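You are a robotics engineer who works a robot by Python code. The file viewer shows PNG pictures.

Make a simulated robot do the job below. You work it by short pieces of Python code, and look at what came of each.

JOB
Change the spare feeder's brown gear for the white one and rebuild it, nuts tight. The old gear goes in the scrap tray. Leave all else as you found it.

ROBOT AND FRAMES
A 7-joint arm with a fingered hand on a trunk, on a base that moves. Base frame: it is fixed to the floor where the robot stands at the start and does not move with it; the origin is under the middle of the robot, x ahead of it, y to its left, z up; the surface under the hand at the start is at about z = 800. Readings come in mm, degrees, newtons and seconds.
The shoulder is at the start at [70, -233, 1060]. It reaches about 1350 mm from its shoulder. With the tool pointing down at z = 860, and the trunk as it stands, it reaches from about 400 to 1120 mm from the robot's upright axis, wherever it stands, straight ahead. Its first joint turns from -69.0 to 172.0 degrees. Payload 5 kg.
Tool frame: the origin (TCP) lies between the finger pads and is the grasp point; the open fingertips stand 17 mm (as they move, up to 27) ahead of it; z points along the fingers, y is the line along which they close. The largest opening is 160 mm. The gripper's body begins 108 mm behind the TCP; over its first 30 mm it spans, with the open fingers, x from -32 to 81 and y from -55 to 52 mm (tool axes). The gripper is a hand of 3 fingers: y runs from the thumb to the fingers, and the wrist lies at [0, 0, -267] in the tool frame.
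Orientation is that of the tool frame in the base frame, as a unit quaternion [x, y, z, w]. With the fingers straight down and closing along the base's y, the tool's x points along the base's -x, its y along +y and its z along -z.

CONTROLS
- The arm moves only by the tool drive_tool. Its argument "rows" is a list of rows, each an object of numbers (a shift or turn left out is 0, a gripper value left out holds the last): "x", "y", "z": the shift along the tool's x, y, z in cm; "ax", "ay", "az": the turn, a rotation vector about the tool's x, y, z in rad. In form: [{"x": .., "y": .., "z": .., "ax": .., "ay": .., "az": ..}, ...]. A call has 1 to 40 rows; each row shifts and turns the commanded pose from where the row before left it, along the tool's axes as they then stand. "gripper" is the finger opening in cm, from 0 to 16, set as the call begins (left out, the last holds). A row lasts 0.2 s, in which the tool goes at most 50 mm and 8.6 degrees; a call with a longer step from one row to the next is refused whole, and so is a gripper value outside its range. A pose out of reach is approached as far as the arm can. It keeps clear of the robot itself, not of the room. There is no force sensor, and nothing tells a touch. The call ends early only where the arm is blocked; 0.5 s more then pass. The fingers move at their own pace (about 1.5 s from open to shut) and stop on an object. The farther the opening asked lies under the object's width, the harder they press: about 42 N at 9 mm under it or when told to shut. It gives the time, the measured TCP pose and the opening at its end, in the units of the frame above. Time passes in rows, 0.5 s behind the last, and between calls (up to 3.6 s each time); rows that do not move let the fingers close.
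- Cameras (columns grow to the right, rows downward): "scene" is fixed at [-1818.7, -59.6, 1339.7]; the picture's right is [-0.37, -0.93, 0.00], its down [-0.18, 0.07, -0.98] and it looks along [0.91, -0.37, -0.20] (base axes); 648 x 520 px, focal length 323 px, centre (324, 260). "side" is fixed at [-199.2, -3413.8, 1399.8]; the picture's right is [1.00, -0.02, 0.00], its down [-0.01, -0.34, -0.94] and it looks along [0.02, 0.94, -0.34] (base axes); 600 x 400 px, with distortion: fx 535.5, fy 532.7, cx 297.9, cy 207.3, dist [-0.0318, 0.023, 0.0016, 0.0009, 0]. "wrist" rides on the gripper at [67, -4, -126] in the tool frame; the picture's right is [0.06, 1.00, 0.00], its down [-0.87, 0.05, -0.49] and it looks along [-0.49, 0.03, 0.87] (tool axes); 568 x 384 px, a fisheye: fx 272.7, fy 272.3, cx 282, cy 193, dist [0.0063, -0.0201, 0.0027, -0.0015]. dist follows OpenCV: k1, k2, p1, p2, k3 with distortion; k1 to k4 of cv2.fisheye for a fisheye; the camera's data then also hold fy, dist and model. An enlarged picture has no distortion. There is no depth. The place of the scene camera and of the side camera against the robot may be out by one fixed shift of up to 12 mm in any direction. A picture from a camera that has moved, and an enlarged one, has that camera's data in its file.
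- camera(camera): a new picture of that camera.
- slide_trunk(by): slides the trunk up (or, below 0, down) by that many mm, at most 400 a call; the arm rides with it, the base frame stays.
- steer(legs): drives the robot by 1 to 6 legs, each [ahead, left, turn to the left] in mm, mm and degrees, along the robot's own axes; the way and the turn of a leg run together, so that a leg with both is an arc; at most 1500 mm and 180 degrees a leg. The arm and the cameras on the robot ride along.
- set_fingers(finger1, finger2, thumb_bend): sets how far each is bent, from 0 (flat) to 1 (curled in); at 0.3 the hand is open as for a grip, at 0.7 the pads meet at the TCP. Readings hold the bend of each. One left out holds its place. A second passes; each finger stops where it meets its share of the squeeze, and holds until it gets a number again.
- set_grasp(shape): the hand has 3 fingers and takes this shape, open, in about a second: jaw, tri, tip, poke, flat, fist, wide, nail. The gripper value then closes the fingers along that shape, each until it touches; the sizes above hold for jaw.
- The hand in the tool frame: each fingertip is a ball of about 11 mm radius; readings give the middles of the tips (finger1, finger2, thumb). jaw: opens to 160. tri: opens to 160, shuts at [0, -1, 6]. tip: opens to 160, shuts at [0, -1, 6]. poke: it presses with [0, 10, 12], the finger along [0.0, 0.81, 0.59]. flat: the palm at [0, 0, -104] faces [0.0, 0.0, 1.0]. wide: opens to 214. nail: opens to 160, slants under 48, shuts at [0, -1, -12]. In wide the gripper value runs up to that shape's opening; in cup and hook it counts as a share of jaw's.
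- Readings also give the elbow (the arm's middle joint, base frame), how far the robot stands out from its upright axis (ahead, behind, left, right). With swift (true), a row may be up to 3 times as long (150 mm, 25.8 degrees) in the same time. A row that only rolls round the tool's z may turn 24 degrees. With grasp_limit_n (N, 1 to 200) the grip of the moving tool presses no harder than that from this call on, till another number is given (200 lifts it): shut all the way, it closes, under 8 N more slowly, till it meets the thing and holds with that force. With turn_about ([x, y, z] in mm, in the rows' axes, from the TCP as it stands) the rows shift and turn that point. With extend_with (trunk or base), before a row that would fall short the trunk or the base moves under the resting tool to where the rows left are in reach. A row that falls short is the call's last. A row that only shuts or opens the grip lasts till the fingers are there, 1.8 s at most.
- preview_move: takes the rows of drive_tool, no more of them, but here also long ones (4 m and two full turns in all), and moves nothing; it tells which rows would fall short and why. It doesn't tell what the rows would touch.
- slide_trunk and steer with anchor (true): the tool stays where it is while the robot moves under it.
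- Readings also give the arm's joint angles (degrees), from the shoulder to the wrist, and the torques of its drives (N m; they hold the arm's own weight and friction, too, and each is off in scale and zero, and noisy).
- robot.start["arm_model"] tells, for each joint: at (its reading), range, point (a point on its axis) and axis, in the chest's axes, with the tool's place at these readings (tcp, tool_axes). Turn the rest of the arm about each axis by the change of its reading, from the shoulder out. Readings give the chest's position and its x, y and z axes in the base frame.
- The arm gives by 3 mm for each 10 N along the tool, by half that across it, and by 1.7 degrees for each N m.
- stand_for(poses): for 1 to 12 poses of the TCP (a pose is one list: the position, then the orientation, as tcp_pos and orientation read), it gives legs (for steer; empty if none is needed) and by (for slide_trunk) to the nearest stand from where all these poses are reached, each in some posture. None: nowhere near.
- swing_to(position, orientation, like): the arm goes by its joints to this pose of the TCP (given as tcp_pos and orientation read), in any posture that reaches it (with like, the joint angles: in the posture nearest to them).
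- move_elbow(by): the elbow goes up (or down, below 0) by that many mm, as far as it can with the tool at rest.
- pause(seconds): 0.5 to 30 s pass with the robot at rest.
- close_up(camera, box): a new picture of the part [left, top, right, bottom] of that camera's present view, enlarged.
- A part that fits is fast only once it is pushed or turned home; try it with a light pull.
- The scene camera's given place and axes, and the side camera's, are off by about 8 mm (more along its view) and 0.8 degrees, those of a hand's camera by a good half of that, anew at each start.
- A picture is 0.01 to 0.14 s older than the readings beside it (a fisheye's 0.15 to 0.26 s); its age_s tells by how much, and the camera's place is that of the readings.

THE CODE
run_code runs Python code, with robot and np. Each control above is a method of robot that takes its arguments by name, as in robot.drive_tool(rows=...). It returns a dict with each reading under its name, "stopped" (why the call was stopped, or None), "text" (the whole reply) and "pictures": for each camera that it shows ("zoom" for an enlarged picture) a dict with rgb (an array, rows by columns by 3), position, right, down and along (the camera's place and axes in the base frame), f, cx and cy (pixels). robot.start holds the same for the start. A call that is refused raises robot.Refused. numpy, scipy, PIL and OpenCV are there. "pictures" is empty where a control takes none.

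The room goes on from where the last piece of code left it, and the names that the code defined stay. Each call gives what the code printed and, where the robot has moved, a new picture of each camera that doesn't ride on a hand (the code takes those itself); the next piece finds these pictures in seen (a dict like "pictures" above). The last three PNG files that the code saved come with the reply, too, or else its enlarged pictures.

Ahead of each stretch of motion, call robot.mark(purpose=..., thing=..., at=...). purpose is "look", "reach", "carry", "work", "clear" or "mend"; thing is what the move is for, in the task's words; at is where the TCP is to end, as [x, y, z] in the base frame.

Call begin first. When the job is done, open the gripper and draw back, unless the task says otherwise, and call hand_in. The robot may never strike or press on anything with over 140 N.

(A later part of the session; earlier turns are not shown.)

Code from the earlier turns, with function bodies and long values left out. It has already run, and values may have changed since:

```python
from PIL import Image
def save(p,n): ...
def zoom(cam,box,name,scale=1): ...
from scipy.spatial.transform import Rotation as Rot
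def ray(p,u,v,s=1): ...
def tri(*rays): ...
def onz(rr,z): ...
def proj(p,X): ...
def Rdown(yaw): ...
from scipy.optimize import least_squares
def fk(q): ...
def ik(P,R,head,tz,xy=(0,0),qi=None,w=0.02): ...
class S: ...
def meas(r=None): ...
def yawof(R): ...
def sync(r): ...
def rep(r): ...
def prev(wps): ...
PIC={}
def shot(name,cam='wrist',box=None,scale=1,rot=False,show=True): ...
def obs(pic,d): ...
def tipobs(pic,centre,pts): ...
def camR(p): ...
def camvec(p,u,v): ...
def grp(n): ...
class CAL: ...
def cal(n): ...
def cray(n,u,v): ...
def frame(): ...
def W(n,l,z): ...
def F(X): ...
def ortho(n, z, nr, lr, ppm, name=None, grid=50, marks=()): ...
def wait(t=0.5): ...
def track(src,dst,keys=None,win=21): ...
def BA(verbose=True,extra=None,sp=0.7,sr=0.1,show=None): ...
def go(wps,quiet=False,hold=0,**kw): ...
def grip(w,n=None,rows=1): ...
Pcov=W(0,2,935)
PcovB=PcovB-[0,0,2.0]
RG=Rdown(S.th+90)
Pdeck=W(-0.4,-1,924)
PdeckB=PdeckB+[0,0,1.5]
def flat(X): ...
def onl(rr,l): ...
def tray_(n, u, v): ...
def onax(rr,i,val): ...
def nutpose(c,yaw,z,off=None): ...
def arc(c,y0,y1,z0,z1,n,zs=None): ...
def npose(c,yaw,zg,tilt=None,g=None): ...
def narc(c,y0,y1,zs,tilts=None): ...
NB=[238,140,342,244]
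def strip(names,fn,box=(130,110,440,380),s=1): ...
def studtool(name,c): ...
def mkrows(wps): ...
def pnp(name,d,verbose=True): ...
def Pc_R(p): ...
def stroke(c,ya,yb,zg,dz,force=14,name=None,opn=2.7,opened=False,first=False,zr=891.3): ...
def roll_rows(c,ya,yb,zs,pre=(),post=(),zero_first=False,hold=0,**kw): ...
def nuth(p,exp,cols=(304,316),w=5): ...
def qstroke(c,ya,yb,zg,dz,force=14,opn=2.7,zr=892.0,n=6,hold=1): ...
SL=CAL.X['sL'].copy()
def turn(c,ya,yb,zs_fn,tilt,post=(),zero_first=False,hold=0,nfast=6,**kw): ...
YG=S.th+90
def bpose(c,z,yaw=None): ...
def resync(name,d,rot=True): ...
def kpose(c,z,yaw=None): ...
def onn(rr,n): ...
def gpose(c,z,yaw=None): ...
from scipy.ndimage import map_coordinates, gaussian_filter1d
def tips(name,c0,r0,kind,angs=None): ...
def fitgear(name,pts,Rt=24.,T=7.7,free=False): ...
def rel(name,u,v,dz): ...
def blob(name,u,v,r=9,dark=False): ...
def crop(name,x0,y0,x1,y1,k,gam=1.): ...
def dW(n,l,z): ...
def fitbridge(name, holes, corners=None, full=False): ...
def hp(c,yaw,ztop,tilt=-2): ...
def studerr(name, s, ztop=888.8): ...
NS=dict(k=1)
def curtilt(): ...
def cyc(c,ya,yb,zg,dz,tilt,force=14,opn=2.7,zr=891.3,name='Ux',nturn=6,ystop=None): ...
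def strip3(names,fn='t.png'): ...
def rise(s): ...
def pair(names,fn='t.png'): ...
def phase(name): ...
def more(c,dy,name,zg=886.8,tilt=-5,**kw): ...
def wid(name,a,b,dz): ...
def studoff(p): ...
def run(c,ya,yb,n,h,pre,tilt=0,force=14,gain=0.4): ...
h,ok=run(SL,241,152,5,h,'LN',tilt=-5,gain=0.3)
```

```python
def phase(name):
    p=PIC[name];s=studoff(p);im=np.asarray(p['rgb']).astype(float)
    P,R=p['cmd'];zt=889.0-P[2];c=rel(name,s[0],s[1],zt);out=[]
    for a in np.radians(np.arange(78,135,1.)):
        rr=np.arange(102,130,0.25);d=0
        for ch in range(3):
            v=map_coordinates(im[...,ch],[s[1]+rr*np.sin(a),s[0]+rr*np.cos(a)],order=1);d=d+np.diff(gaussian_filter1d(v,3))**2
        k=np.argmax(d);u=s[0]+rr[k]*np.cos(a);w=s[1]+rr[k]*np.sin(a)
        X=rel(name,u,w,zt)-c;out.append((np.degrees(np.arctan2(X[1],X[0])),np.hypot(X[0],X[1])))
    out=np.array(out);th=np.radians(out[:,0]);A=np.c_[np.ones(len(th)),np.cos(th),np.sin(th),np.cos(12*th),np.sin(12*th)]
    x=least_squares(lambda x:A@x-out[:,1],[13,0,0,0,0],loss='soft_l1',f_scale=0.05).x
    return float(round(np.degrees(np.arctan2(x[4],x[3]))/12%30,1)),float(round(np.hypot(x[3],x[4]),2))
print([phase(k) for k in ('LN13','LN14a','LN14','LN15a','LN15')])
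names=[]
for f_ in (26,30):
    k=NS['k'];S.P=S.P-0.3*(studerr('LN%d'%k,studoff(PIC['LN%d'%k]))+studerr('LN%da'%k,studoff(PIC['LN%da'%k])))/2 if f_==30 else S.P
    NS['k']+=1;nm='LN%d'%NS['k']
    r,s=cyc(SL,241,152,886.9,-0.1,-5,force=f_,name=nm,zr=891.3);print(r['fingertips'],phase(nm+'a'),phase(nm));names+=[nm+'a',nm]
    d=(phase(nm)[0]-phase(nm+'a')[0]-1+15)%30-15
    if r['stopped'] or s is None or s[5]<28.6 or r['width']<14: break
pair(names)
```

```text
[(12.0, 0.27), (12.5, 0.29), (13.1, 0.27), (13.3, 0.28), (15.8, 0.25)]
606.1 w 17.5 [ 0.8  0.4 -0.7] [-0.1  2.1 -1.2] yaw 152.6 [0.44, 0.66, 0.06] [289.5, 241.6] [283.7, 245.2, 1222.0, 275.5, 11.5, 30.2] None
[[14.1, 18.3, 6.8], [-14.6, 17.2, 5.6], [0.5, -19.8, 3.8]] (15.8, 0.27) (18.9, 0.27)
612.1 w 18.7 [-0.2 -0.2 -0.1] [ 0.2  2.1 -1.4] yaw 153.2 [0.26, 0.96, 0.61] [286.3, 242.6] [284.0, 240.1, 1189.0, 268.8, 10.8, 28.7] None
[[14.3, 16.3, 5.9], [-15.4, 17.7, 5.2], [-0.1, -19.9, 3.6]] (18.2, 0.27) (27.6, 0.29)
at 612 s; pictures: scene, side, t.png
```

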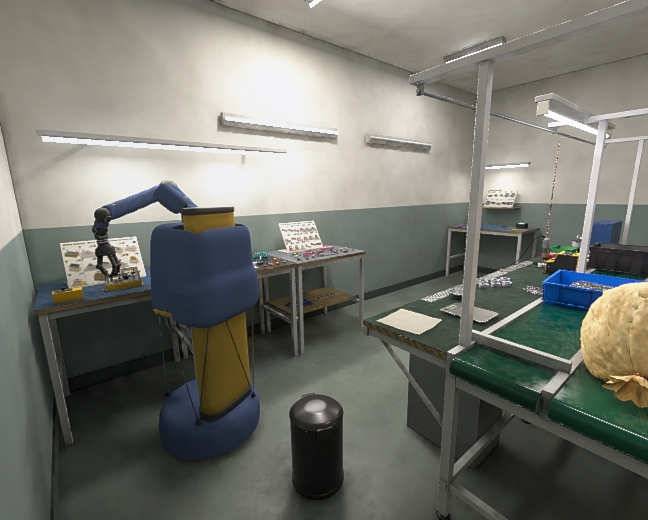

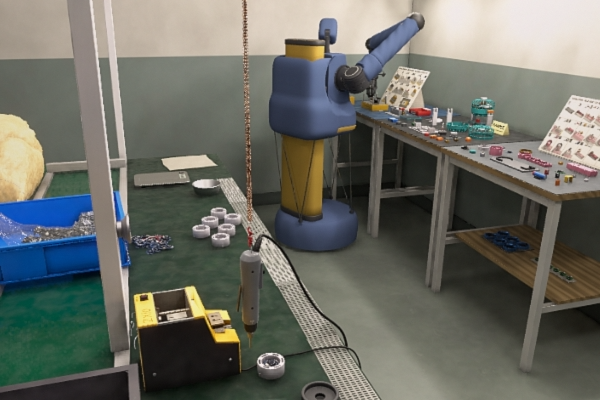

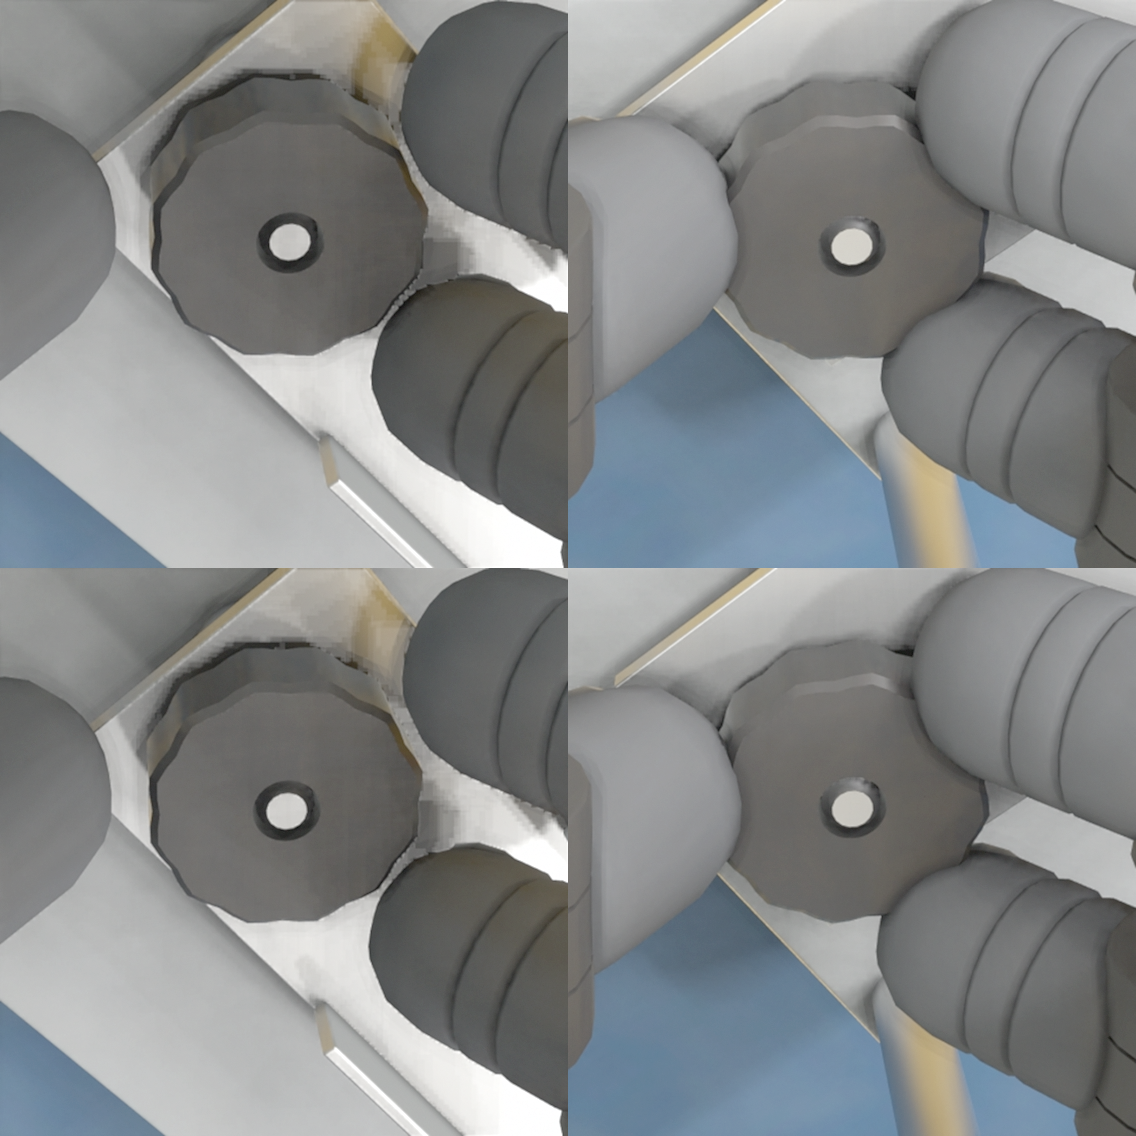

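```python
r=more(SL,-6,'LNc',zg=886.8)
pair([nm,'LNc'])
```

```text
612.8 w 19.1 [ 2.   0.8 -0.1] yaw cmd 146.0 meas 147.5 [0.77, 1.08, 0.8] [282.5, 253.7, 1158.0, 282.0, 11.0, 28.3] world phase (17.6, 0.2) [[14.3, 16.3, 5.9], [-15.2, 19.2, 6.6], [-0.1, -19.9, 3.6]] None
at 613 s; pictures: scene, side, t.png
```

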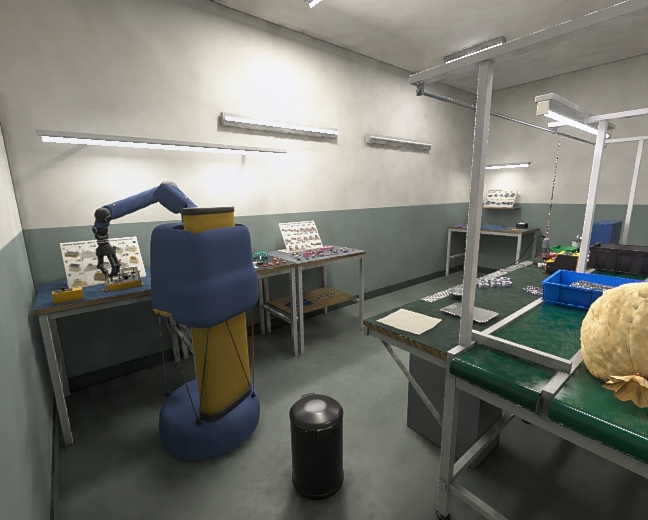

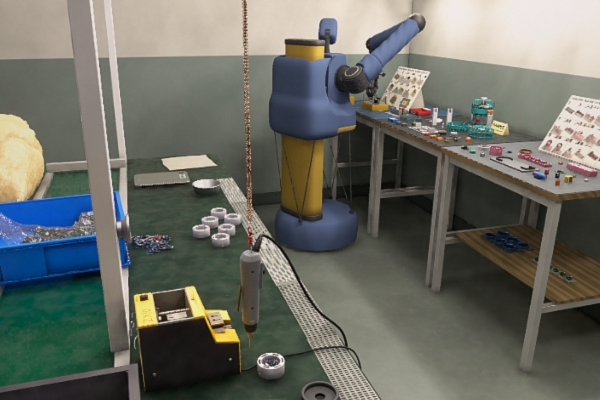

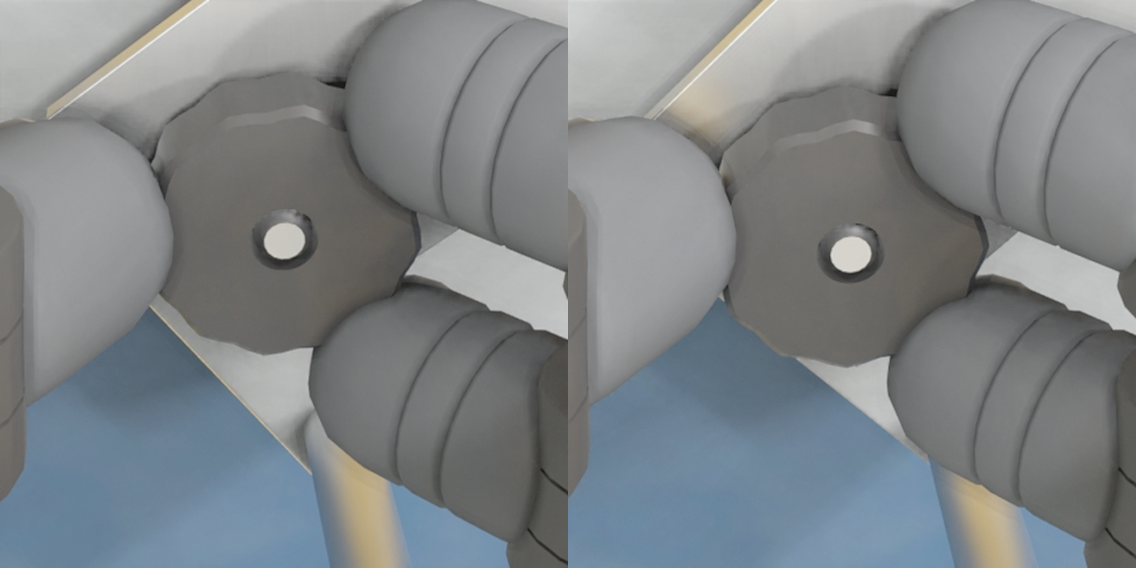

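```python
def pz(x): return x[0] if isinstance(x,tuple) else x
print(F(pz(PdeckB)),F(pz(Pdeck)),F(pz(PcovB)),F(pz(Pcov)))
robot.mark(purpose='clear',thing='left nut',at=[float(v) for v in S.P+[0,0,40]])
r=grip(3.0,14,rows=1)
p=shot('LNd','wrist',NB,show=False);print(studoff(p),phase('LNd'))
r=go([npose(SL,148,899,-3)+(12,),npose(SL,142,925,0)+(26,8.4)],quiet=True)
PD=pz(PdeckB).copy()
robot.mark(purpose='reach',thing='deck',at=[float(v) for v in PD])
r=go([(W(5,20,945),Rdown(134),40,8.4),(W(40,-170,940),Rdown(110),48,8.4),(W(54,-245,905),RG,42,8.4),(PD+[0,0,45],RG,16)],hold=3,gripper=8.0,grasp_limit_n=35);print(r['fingertips'])
DB=[155,0,415,270]
p=shot('BV_a','wrist',DB,scale=2)
p=shot('S_49','side',[362,92,412,122],scale=2)
```

```text
[  55.  -252.   831.3] [ -0.4  -1.  924. ] [-101.12  271.33  838.9 ] [ -0.95   1.39 935.  ]
t 614.9 P [379.4 402.9 891.6] err [1.9 0.8 0. ] yaw 146.7 rerr [0.3 0.1 0.7] w 30.2 stop None 
   q [126.4, 8.7, -110.8, 108.3, -65.2, 34.1, -7.7] tq [52.62, 8.25, 12.87, -3.9, 0.18, 0.15, 0.16]
   tips [[15.1, 25.6, 6.7], [-14.0, 24.8, 5.7], [0.7, -27.0, 5.3]] [0.63, 0.63, 0.63]
[283.1, 249.0, 1258.0, 279.5, 11.5, 30.5] (15.5, 0.02)
t 618.9 P [520.9 120.6 876.5] err [4.7 1.8 0.2] yaw 107.4 rerr [ 0.1 -0.2  0.9] w 79.6 stop None 
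   q [132.2, 42.6, -116.4, 134.6, -71.7, 23.5, 21.0] tq [39.17, -3.76, 12.3, -3.02, 0.36, 0.04, 0.17]
[[15.1, 50.1, 5.9], [-14.0, 49.4, 5.4], [0.3, -52.1, 4.1]]
at 619 s; pictures: scene, side, BV_a.png, S_49.png
```

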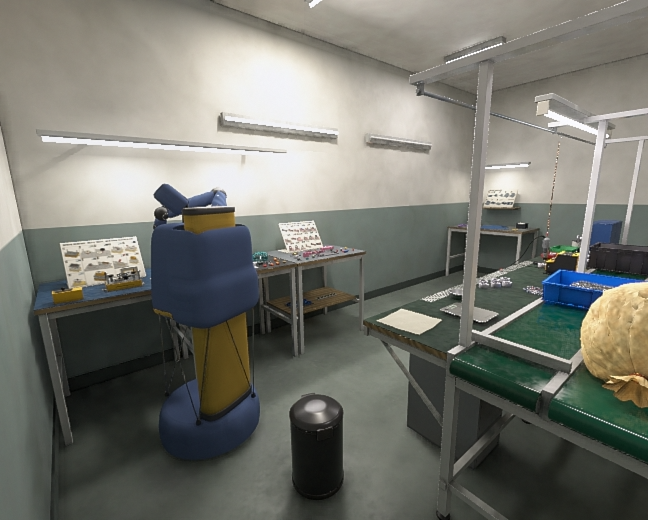

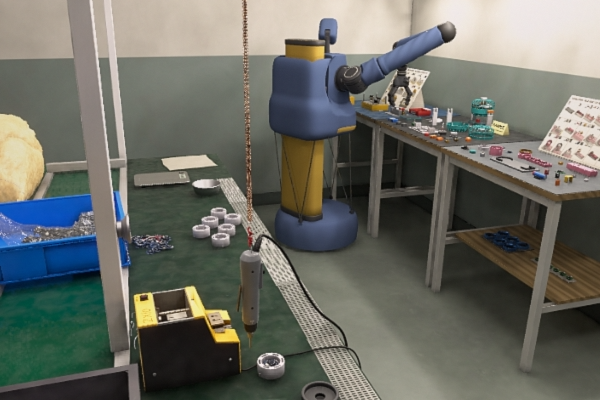

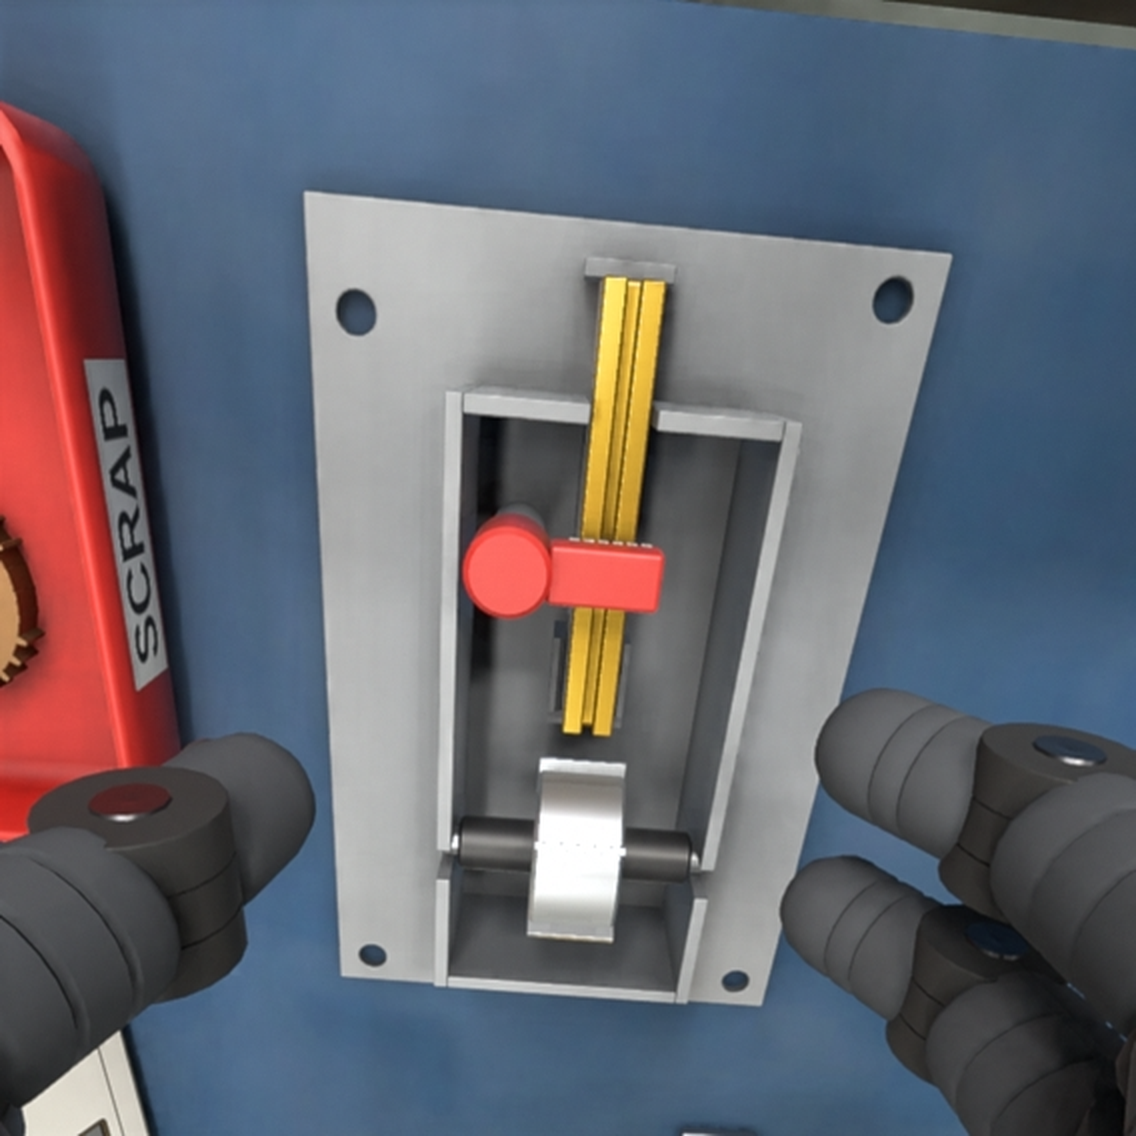

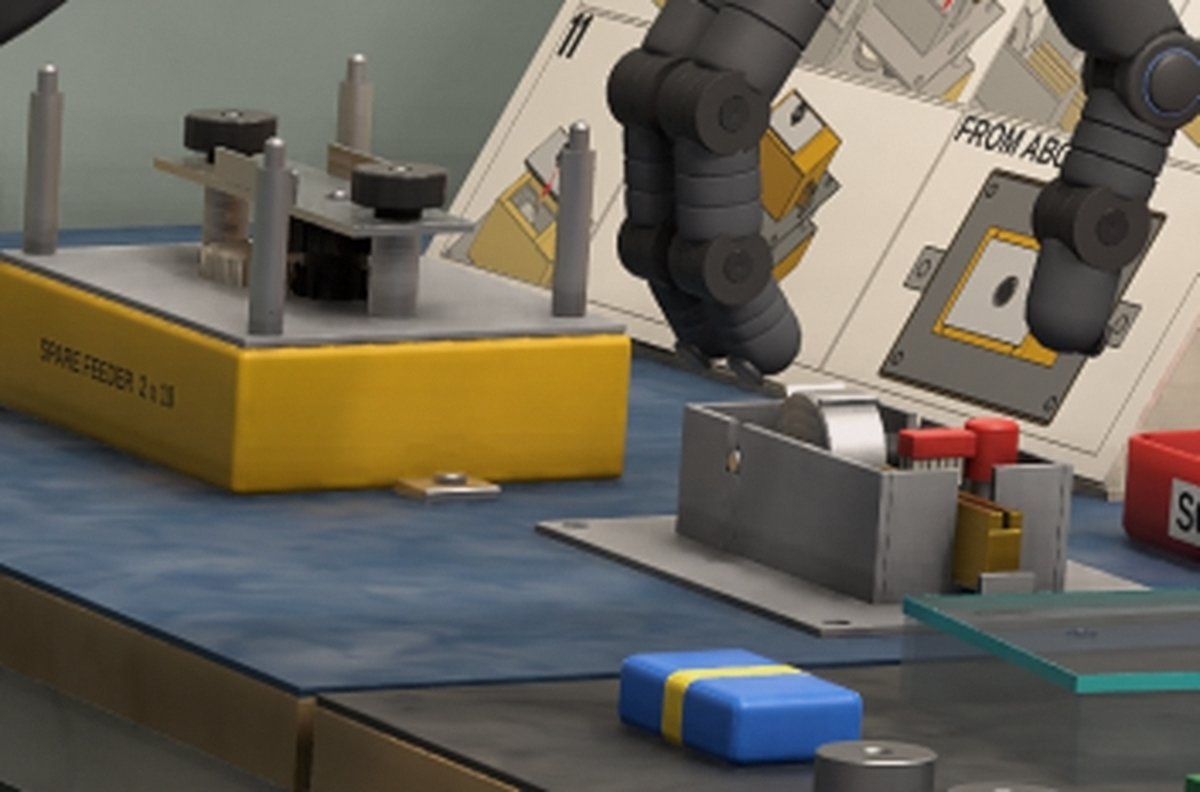

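```python
pair(['LNc','LNd','Z0','RNd'],'t1.png')
def fitplate(name,M,pts,full=False):
    R=PIC[name]['cmd'][1];Rl=Rot.from_euler('z',yawof(R)-90,degrees=True)
    M=np.array(M,float);rays=[tray_(name,*q) for q in pts]
    o=Rl.inv().apply(R.apply(rays[0][0]));D=np.array([Rl.inv().apply(R.apply(r[1])) for r in rays]);D/=np.linalg.norm(D,axis=1)[:,None]
    def f(x):
        Rb=Rot.from_euler('xyz',[x[4],x[5],x[3]] if full else [0,0,x[3]],degrees=True)
        X=Rb.apply(M)+x[:3]-o;X/=np.linalg.norm(X,axis=1)[:,None];return ((X-D)*1200).ravel()
    r=least_squares(f,[0,0,-30,0]+[0,0]*full);return r.x.round(2),np.linalg.norm(r.fun.reshape(-1,3),axis=1).round(1)
MD=[(58.6,-87.5,0),(-58.6,-87.5,0),(-58.6,87.3,0),(58.6,87.3,0),(49.8,-69.9,0),(-49.6,-79.9,0)]
for n_ in ('L_f','M_f'):
    print(n_,PIC[n_]['s'],PIC[n_]['cmd'][0],fitplate(n_,MD,[(180,152),(1027,219),(783,1122),(285,1098),(256,310),(948,281)],True))
pv=[(304,191),(952,254),(762,1005),(342,975),(356,312),(893,299)]
print(fitplate('BV_a',MD,pv,True),fitplate('BV_a',MD,pv))
im=Image.fromarray(np.asarray(PIC['M_f']['rgb']).astype('uint8'));im=im.resize((im.width*2,im.height*2),Image.LANCZOS);im.save('t2.png')
```

```text
L_f 2 [391.96 343.85 924.  ] (array([ -0.65,   0.83, -27.92,   0.02,   0.51,  -0.22]), array([1.4, 1.5, 0.6, 0.5, 1.3, 0.6]))
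M_f 2 [391.96 343.85 952.  ] (array([ -0.66,   0.83, -27.92,   0.02,   0.5 ,  -0.23]), array([1.4, 1.5, 0.6, 0.5, 1.3, 0.6]))
(array([ -5.57,   0.06, -71.26,  -0.8 ,   0.01,   0.33]), array([0.4, 0.7, 0.2, 0.2, 0.5, 0.7])) (array([ -5.64,   0.06, -71.23,  -0.82]), array([0.3, 0.6, 1. , 1.1, 0.7, 0.6]))
at 619 s; pictures: t1.png, t2.png
```

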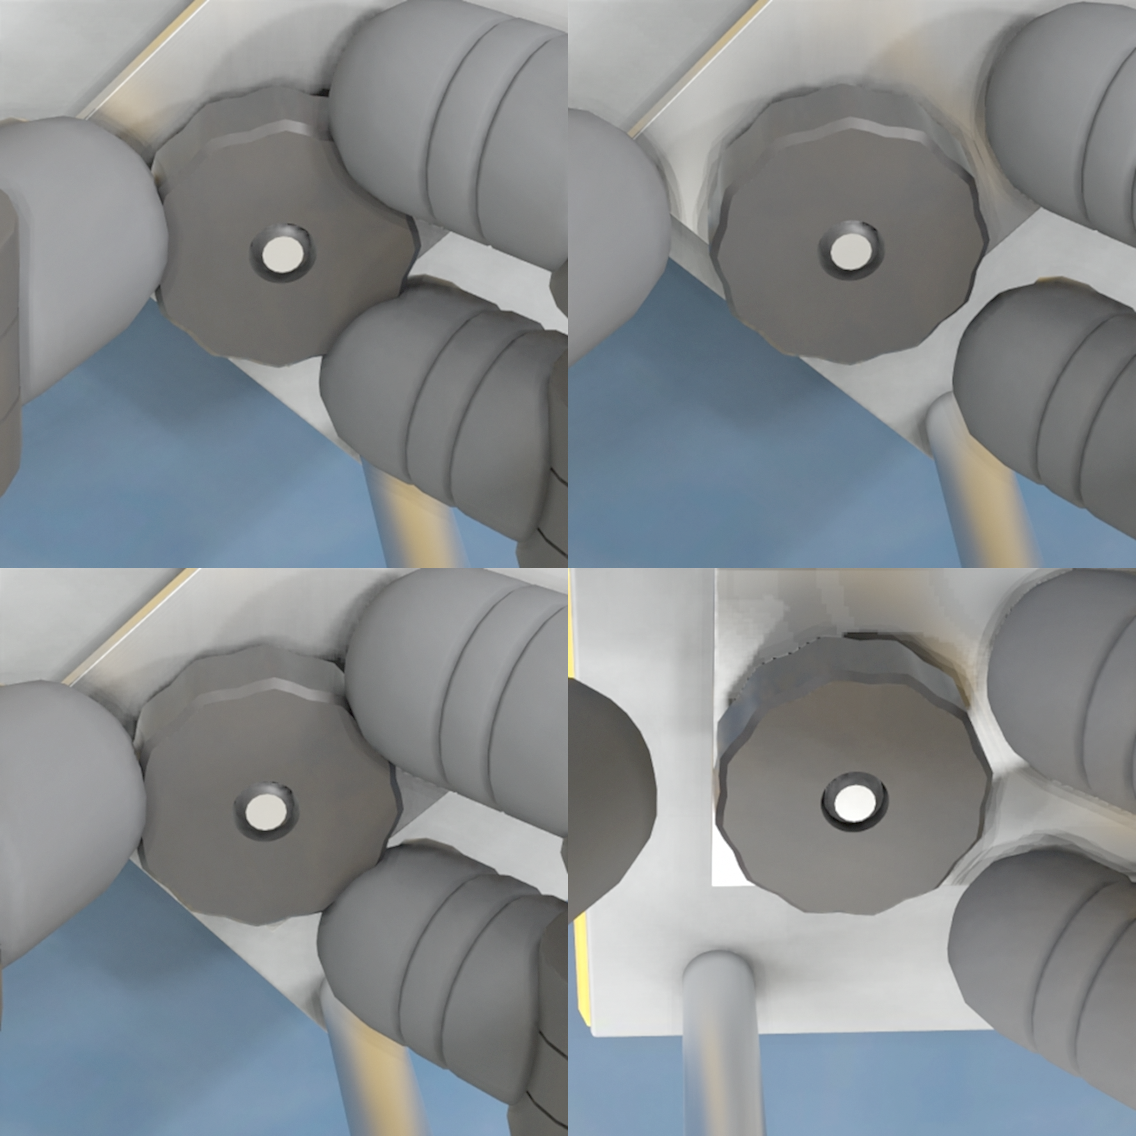

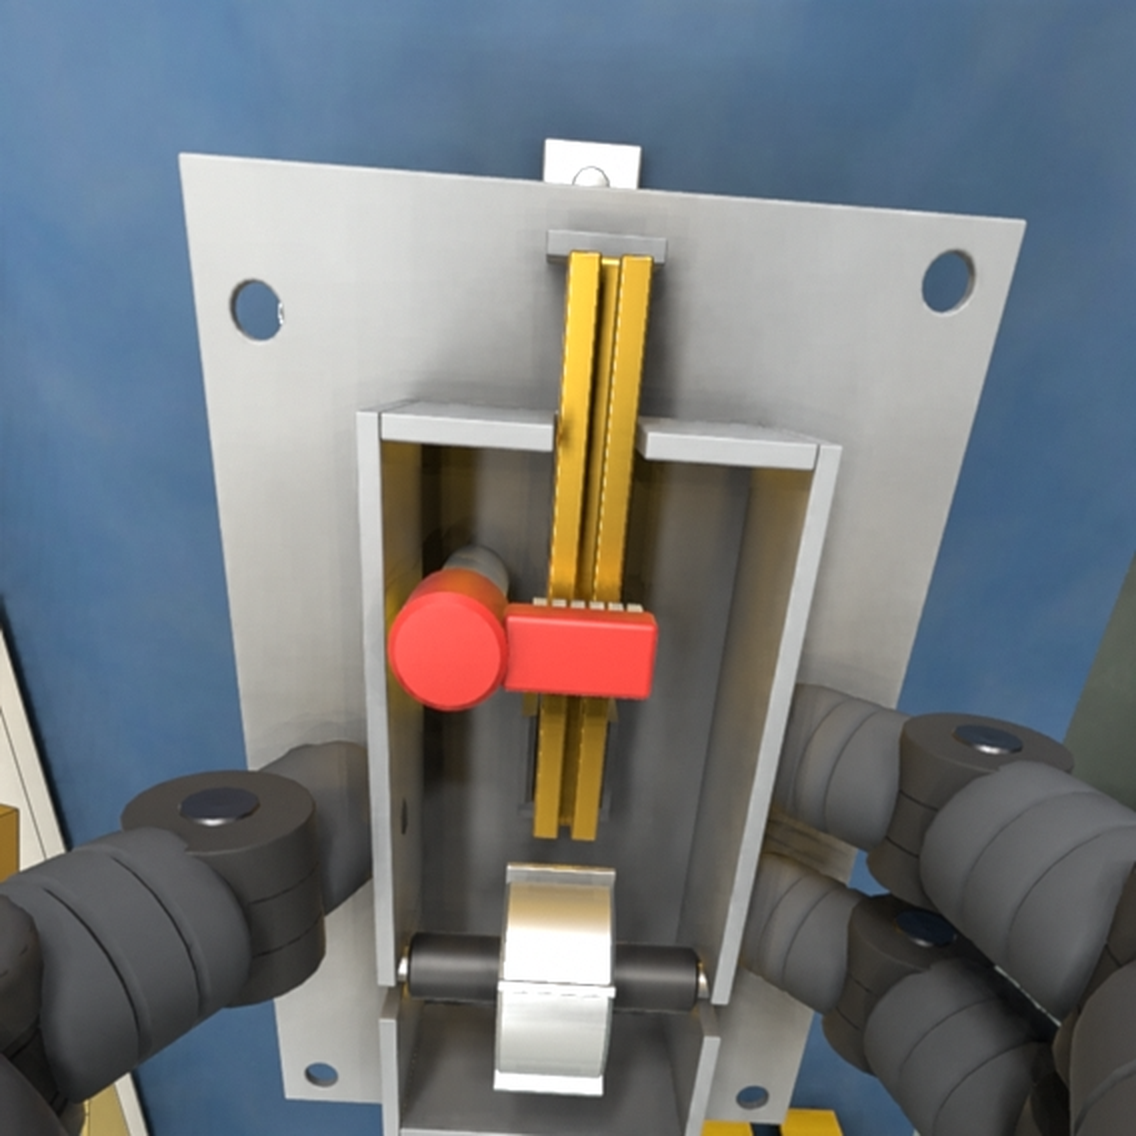

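```python
S.P=meas()[0].copy();S.R=Rot.from_euler('z',0.82,degrees=True)*S.R
Rl=Rot.from_euler('z',yawof(S.R)-90,degrees=True)
PD2=S.P+Rl.apply([-5.64+0.3,0.06-0.83,-71.23+27.9]);print(F(PD2))
r=go([(PD2+[0,0,26],RG,20),(PD2+[0,0,8],RG,18),(PD2,RG,8)],quiet=True)
r=grip(0,35,rows=1)
p=shot('BW_a','wrist',DB,scale=2)
```

```text
[  54.68 -252.48  833.17]
t 621.4 P [515.9 120.2 830.2] err [-0.2  1.9 -3. ] yaw 106.3 rerr [ 0.1 -0.2 -0.2] w 52.5 stop None 
   q [127.9, 42.5, -117.2, 136.0, -70.5, 18.3, 23.5] tq [41.09, -3.15, 12.24, -2.22, 0.72, 0.49, 0.03]
   tips [[15.1, 36.4, 5.6], [-14.6, 37.7, 6.4], [-0.1, -38.6, 4.9]] [0.57, 0.57, 0.57]
at 621 s; pictures: scene, side, BW_a.png
```

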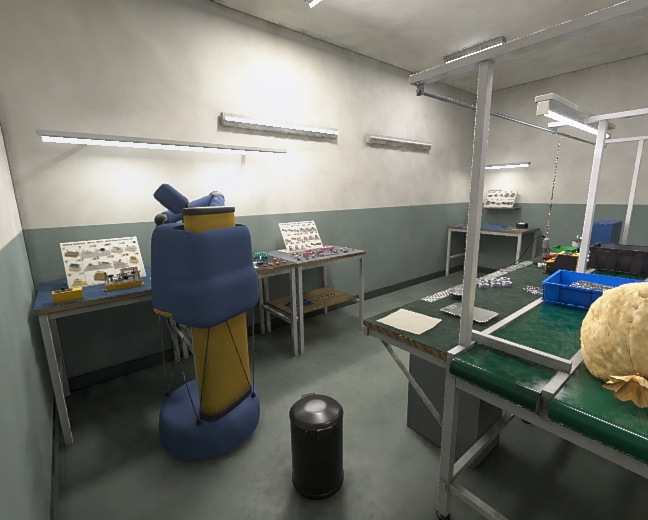

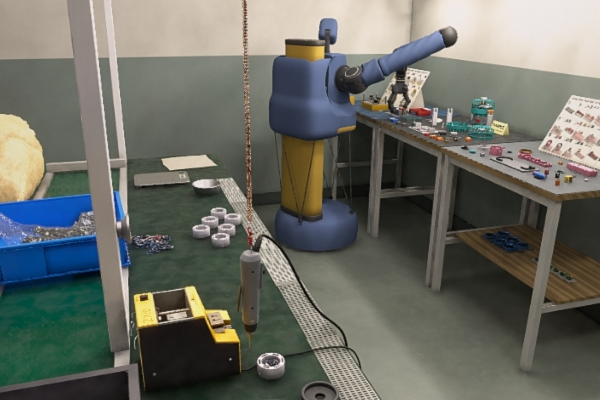

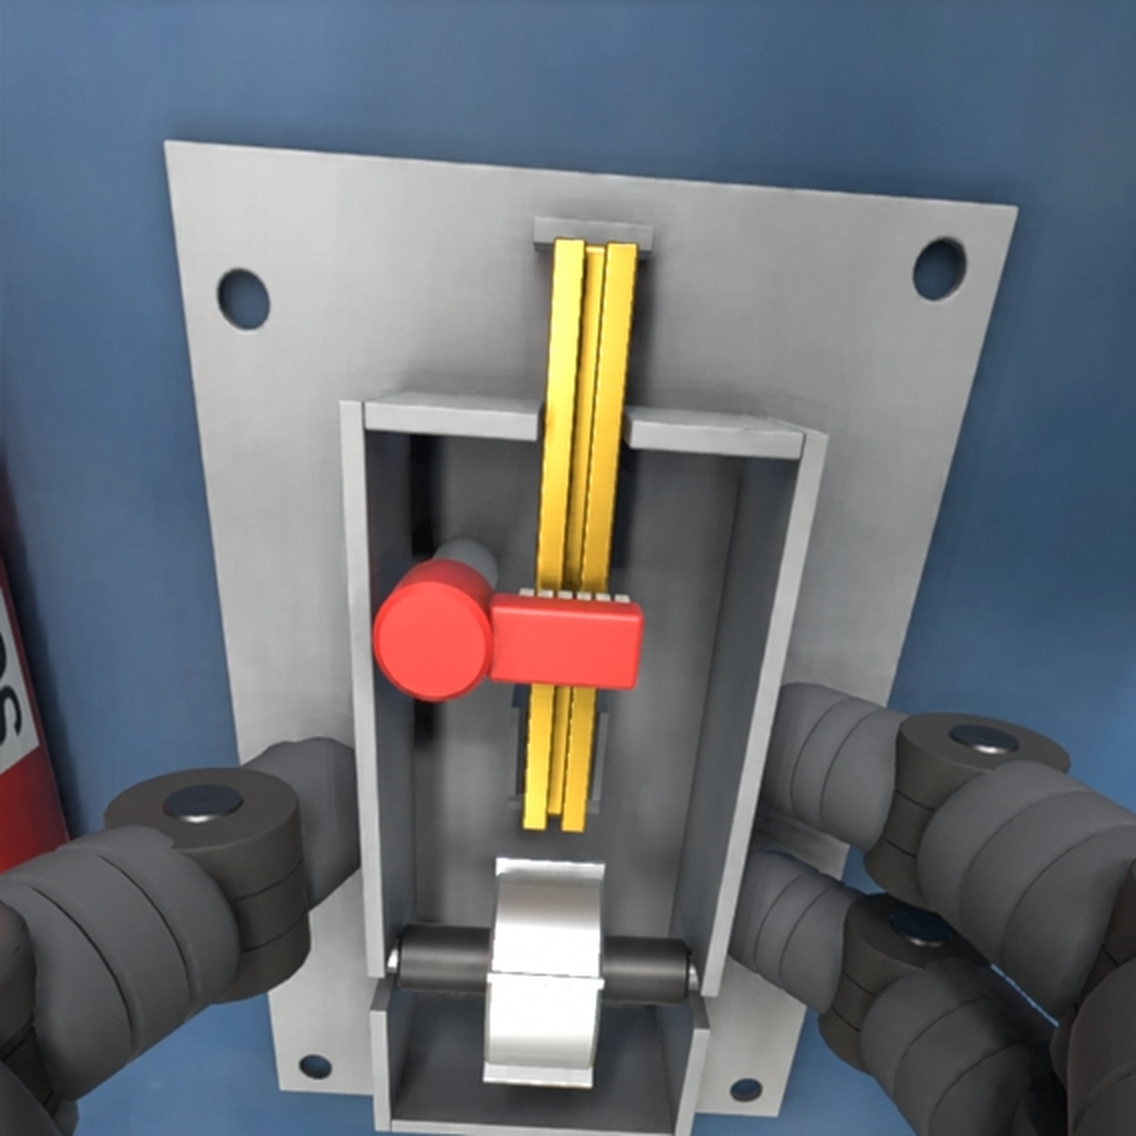

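```python
S.P=S.P+np.array([0,1.0,-1.5])
PK=pz(Pdeck).copy()
robot.mark(purpose='carry',thing='deck',at=[float(v) for v in PK])
Pn=S.P.copy()
r=go([(Pn+[0,0,8],RG,8),(Pn+[0,0,60],RG,20),(W(50,-238,935),RG,24),(W(38,-190,955),RG,28),(W(6,-35,957),RG,36),(PK+[0,0,26],RG,20),(PK+[0,0,11.5],RG,7.5)],hold=3);print(r['fingertips'])
p=shot('BX_a','wrist',DB,scale=2)
p=shot('S_50','side',[362,88,392,108],scale=2)
p=shot('C_32','scene',[102,262,146,296],scale=2)
```

```text
t 625.5 P [391.7 342.8 935.3] err [-0.3 -1.  -0.2] yaw 106.3 rerr [ 0.2 -0.3 -0.2] w 52.4 stop None 
   q [132.1, 15.7, -109.3, 117.6, -64.7, 32.1, 35.6] tq [49.53, 6.58, 13.15, -4.55, 0.36, 0.15, 0.04]
[[14.7, 35.1, 5.9], [-15.4, 36.1, 5.9], [-0.2, -36.9, 3.8]]
at 626 s; pictures: scene, side, BX_a.png, S_50.png, C_32.png
```

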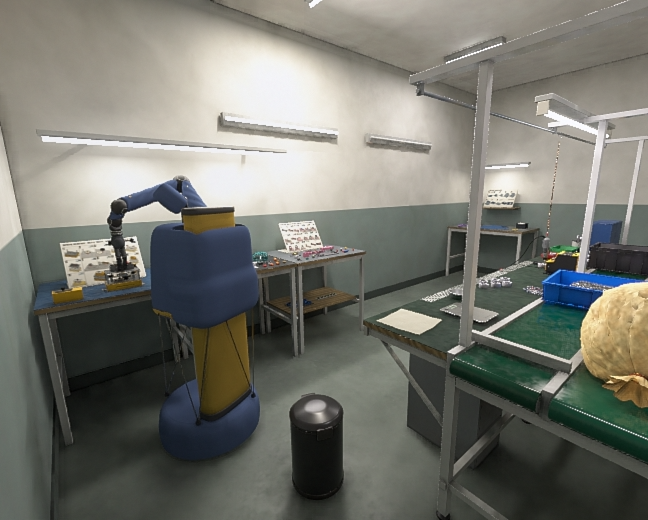

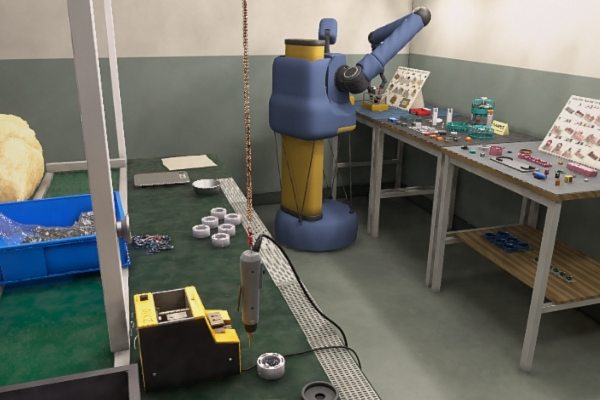

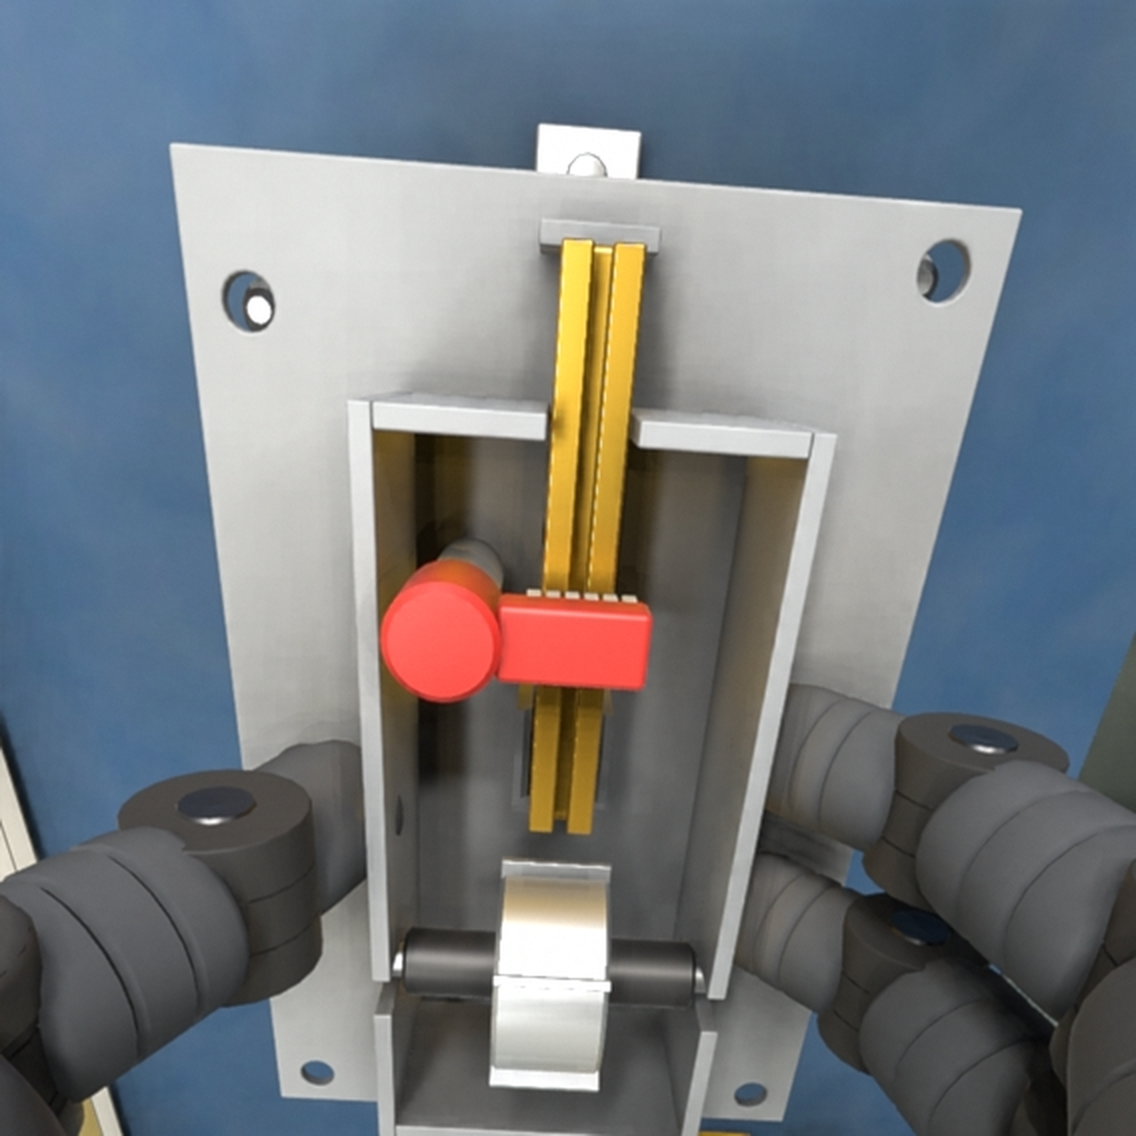

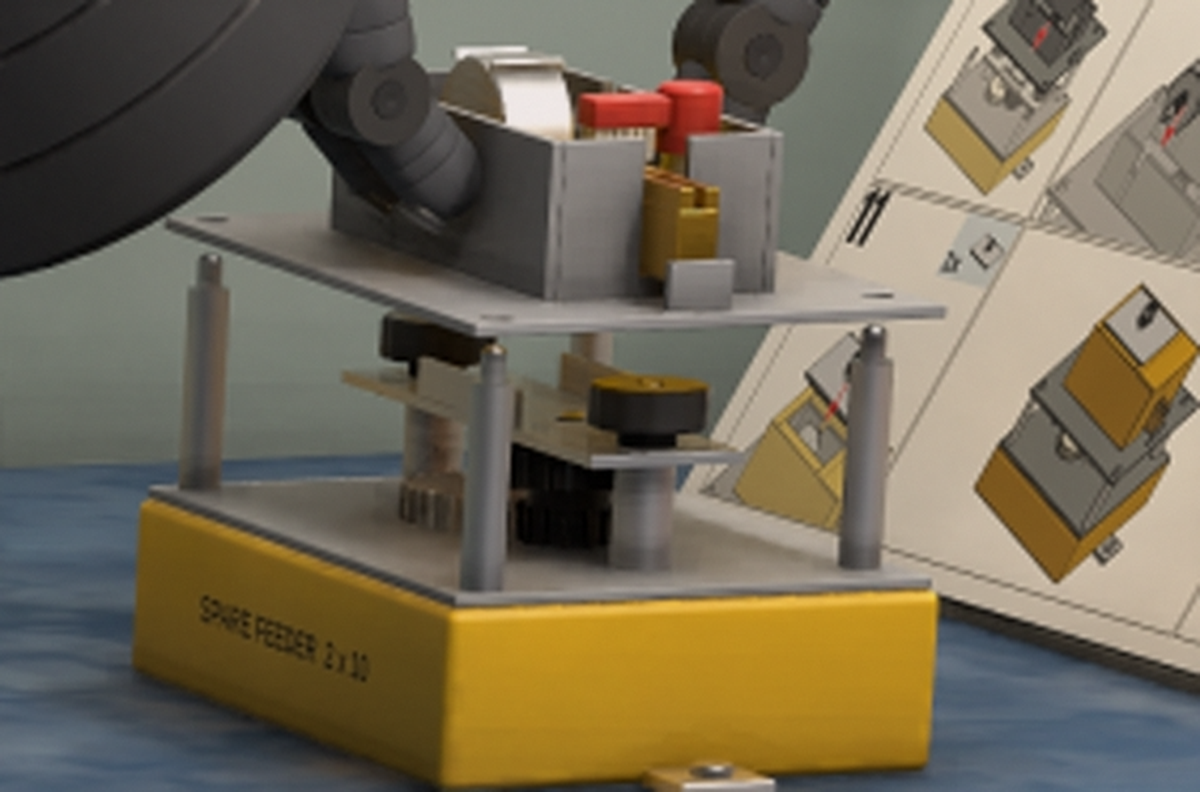

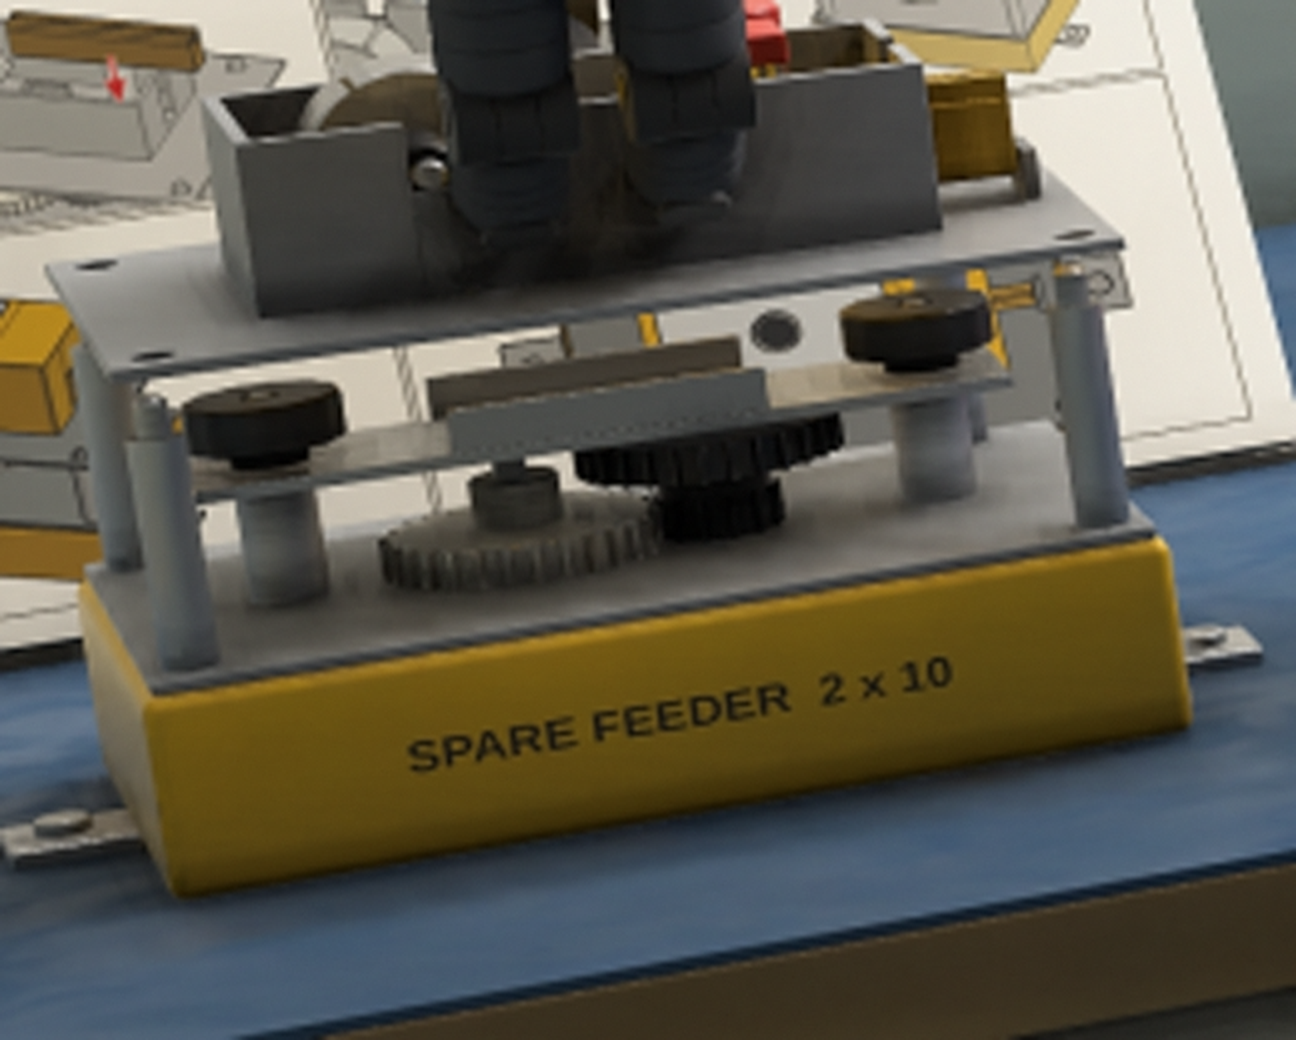

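```python
px=[(170,143),(1022,210),(782,1121),(281,1096),(248,301),(944,271)]
x,res=fitplate('BX_a',MD,px,True);print(x,res)
P0=PIC['BX_a']['cmd'][0]
Rl=Rot.from_euler('z',YG-90,degrees=True)
zh=x[2]+x[4]*np.pi/180*(-70)
print('deck top at BR hole rel TCP',zh)
hole=Rl.inv().apply(rel('BX_a',248,301,zh));pin=Rl.inv().apply(rel('BX_a',259,309,zh-7.3));print('BR hole-pin',hole-pin)
hole=Rl.inv().apply(rel('BX_a',944,271,zh));pin=Rl.inv().apply(rel('BX_a',918,277,zh-6.5));print('FR hole-pin',hole-pin)
B=crop('BX_a',420,100,520,180,8,0.8);B.save('t2.png')
```

```text
[  0.28  -0.18 -27.57   0.12   0.6   -0.1 ] [0.5 0.6 0.4 0.3 0.7 0.8]
deck top at BR hole rel TCP -28.30303828583762
BR hole-pin [-0.64 -0.77  7.3 ]
FR hole-pin [-1.3 -0.4  6.5]
at 626 s; pictures: t2.png
```

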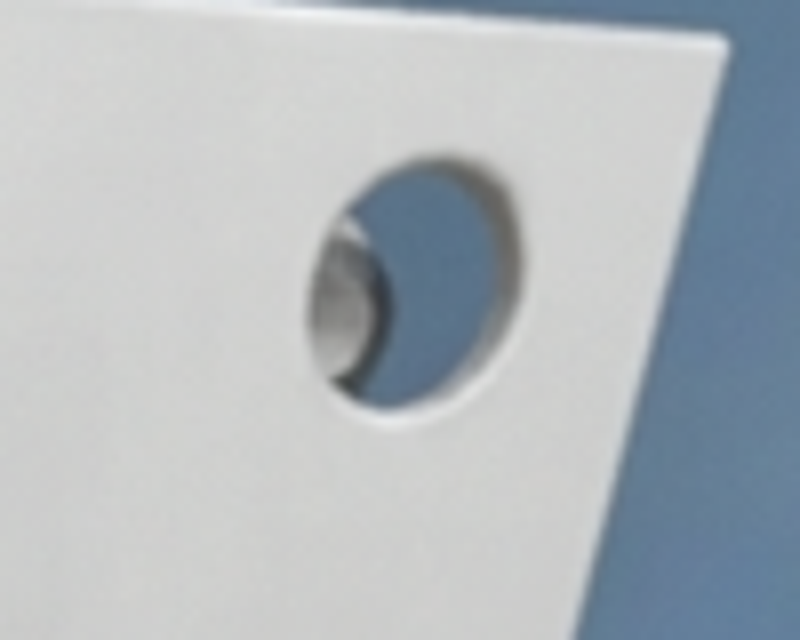

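```python
Rd_=Rot.from_rotvec(np.radians(-0.6)*dW(1,0,0))*S.R
P1=S.P+dW(0.45,1.3,-2.5)
r=go([(P1,Rd_,5),(P1+[0,0,-6.0],Rd_,2)],hold=1)
p=shot('BY_a','wrist',DB,scale=2)
p=shot('S_51','side',[362,88,392,108],scale=2)
```

```text
t 626.6 P [391.3 345.6 927.5] err [-0.7  0.4  0.5] yaw 106.4 rerr [-0.  -0.1 -0.1] w 52.4 stop None 
   q [131.5, 15.1, -109.7, 117.3, -64.8, 31.8, 35.5] tq [49.67, 5.88, 14.02, -5.45, 0.15, -0.14, 0.02]
at 627 s; pictures: scene, side, BY_a.png, S_51.png
```

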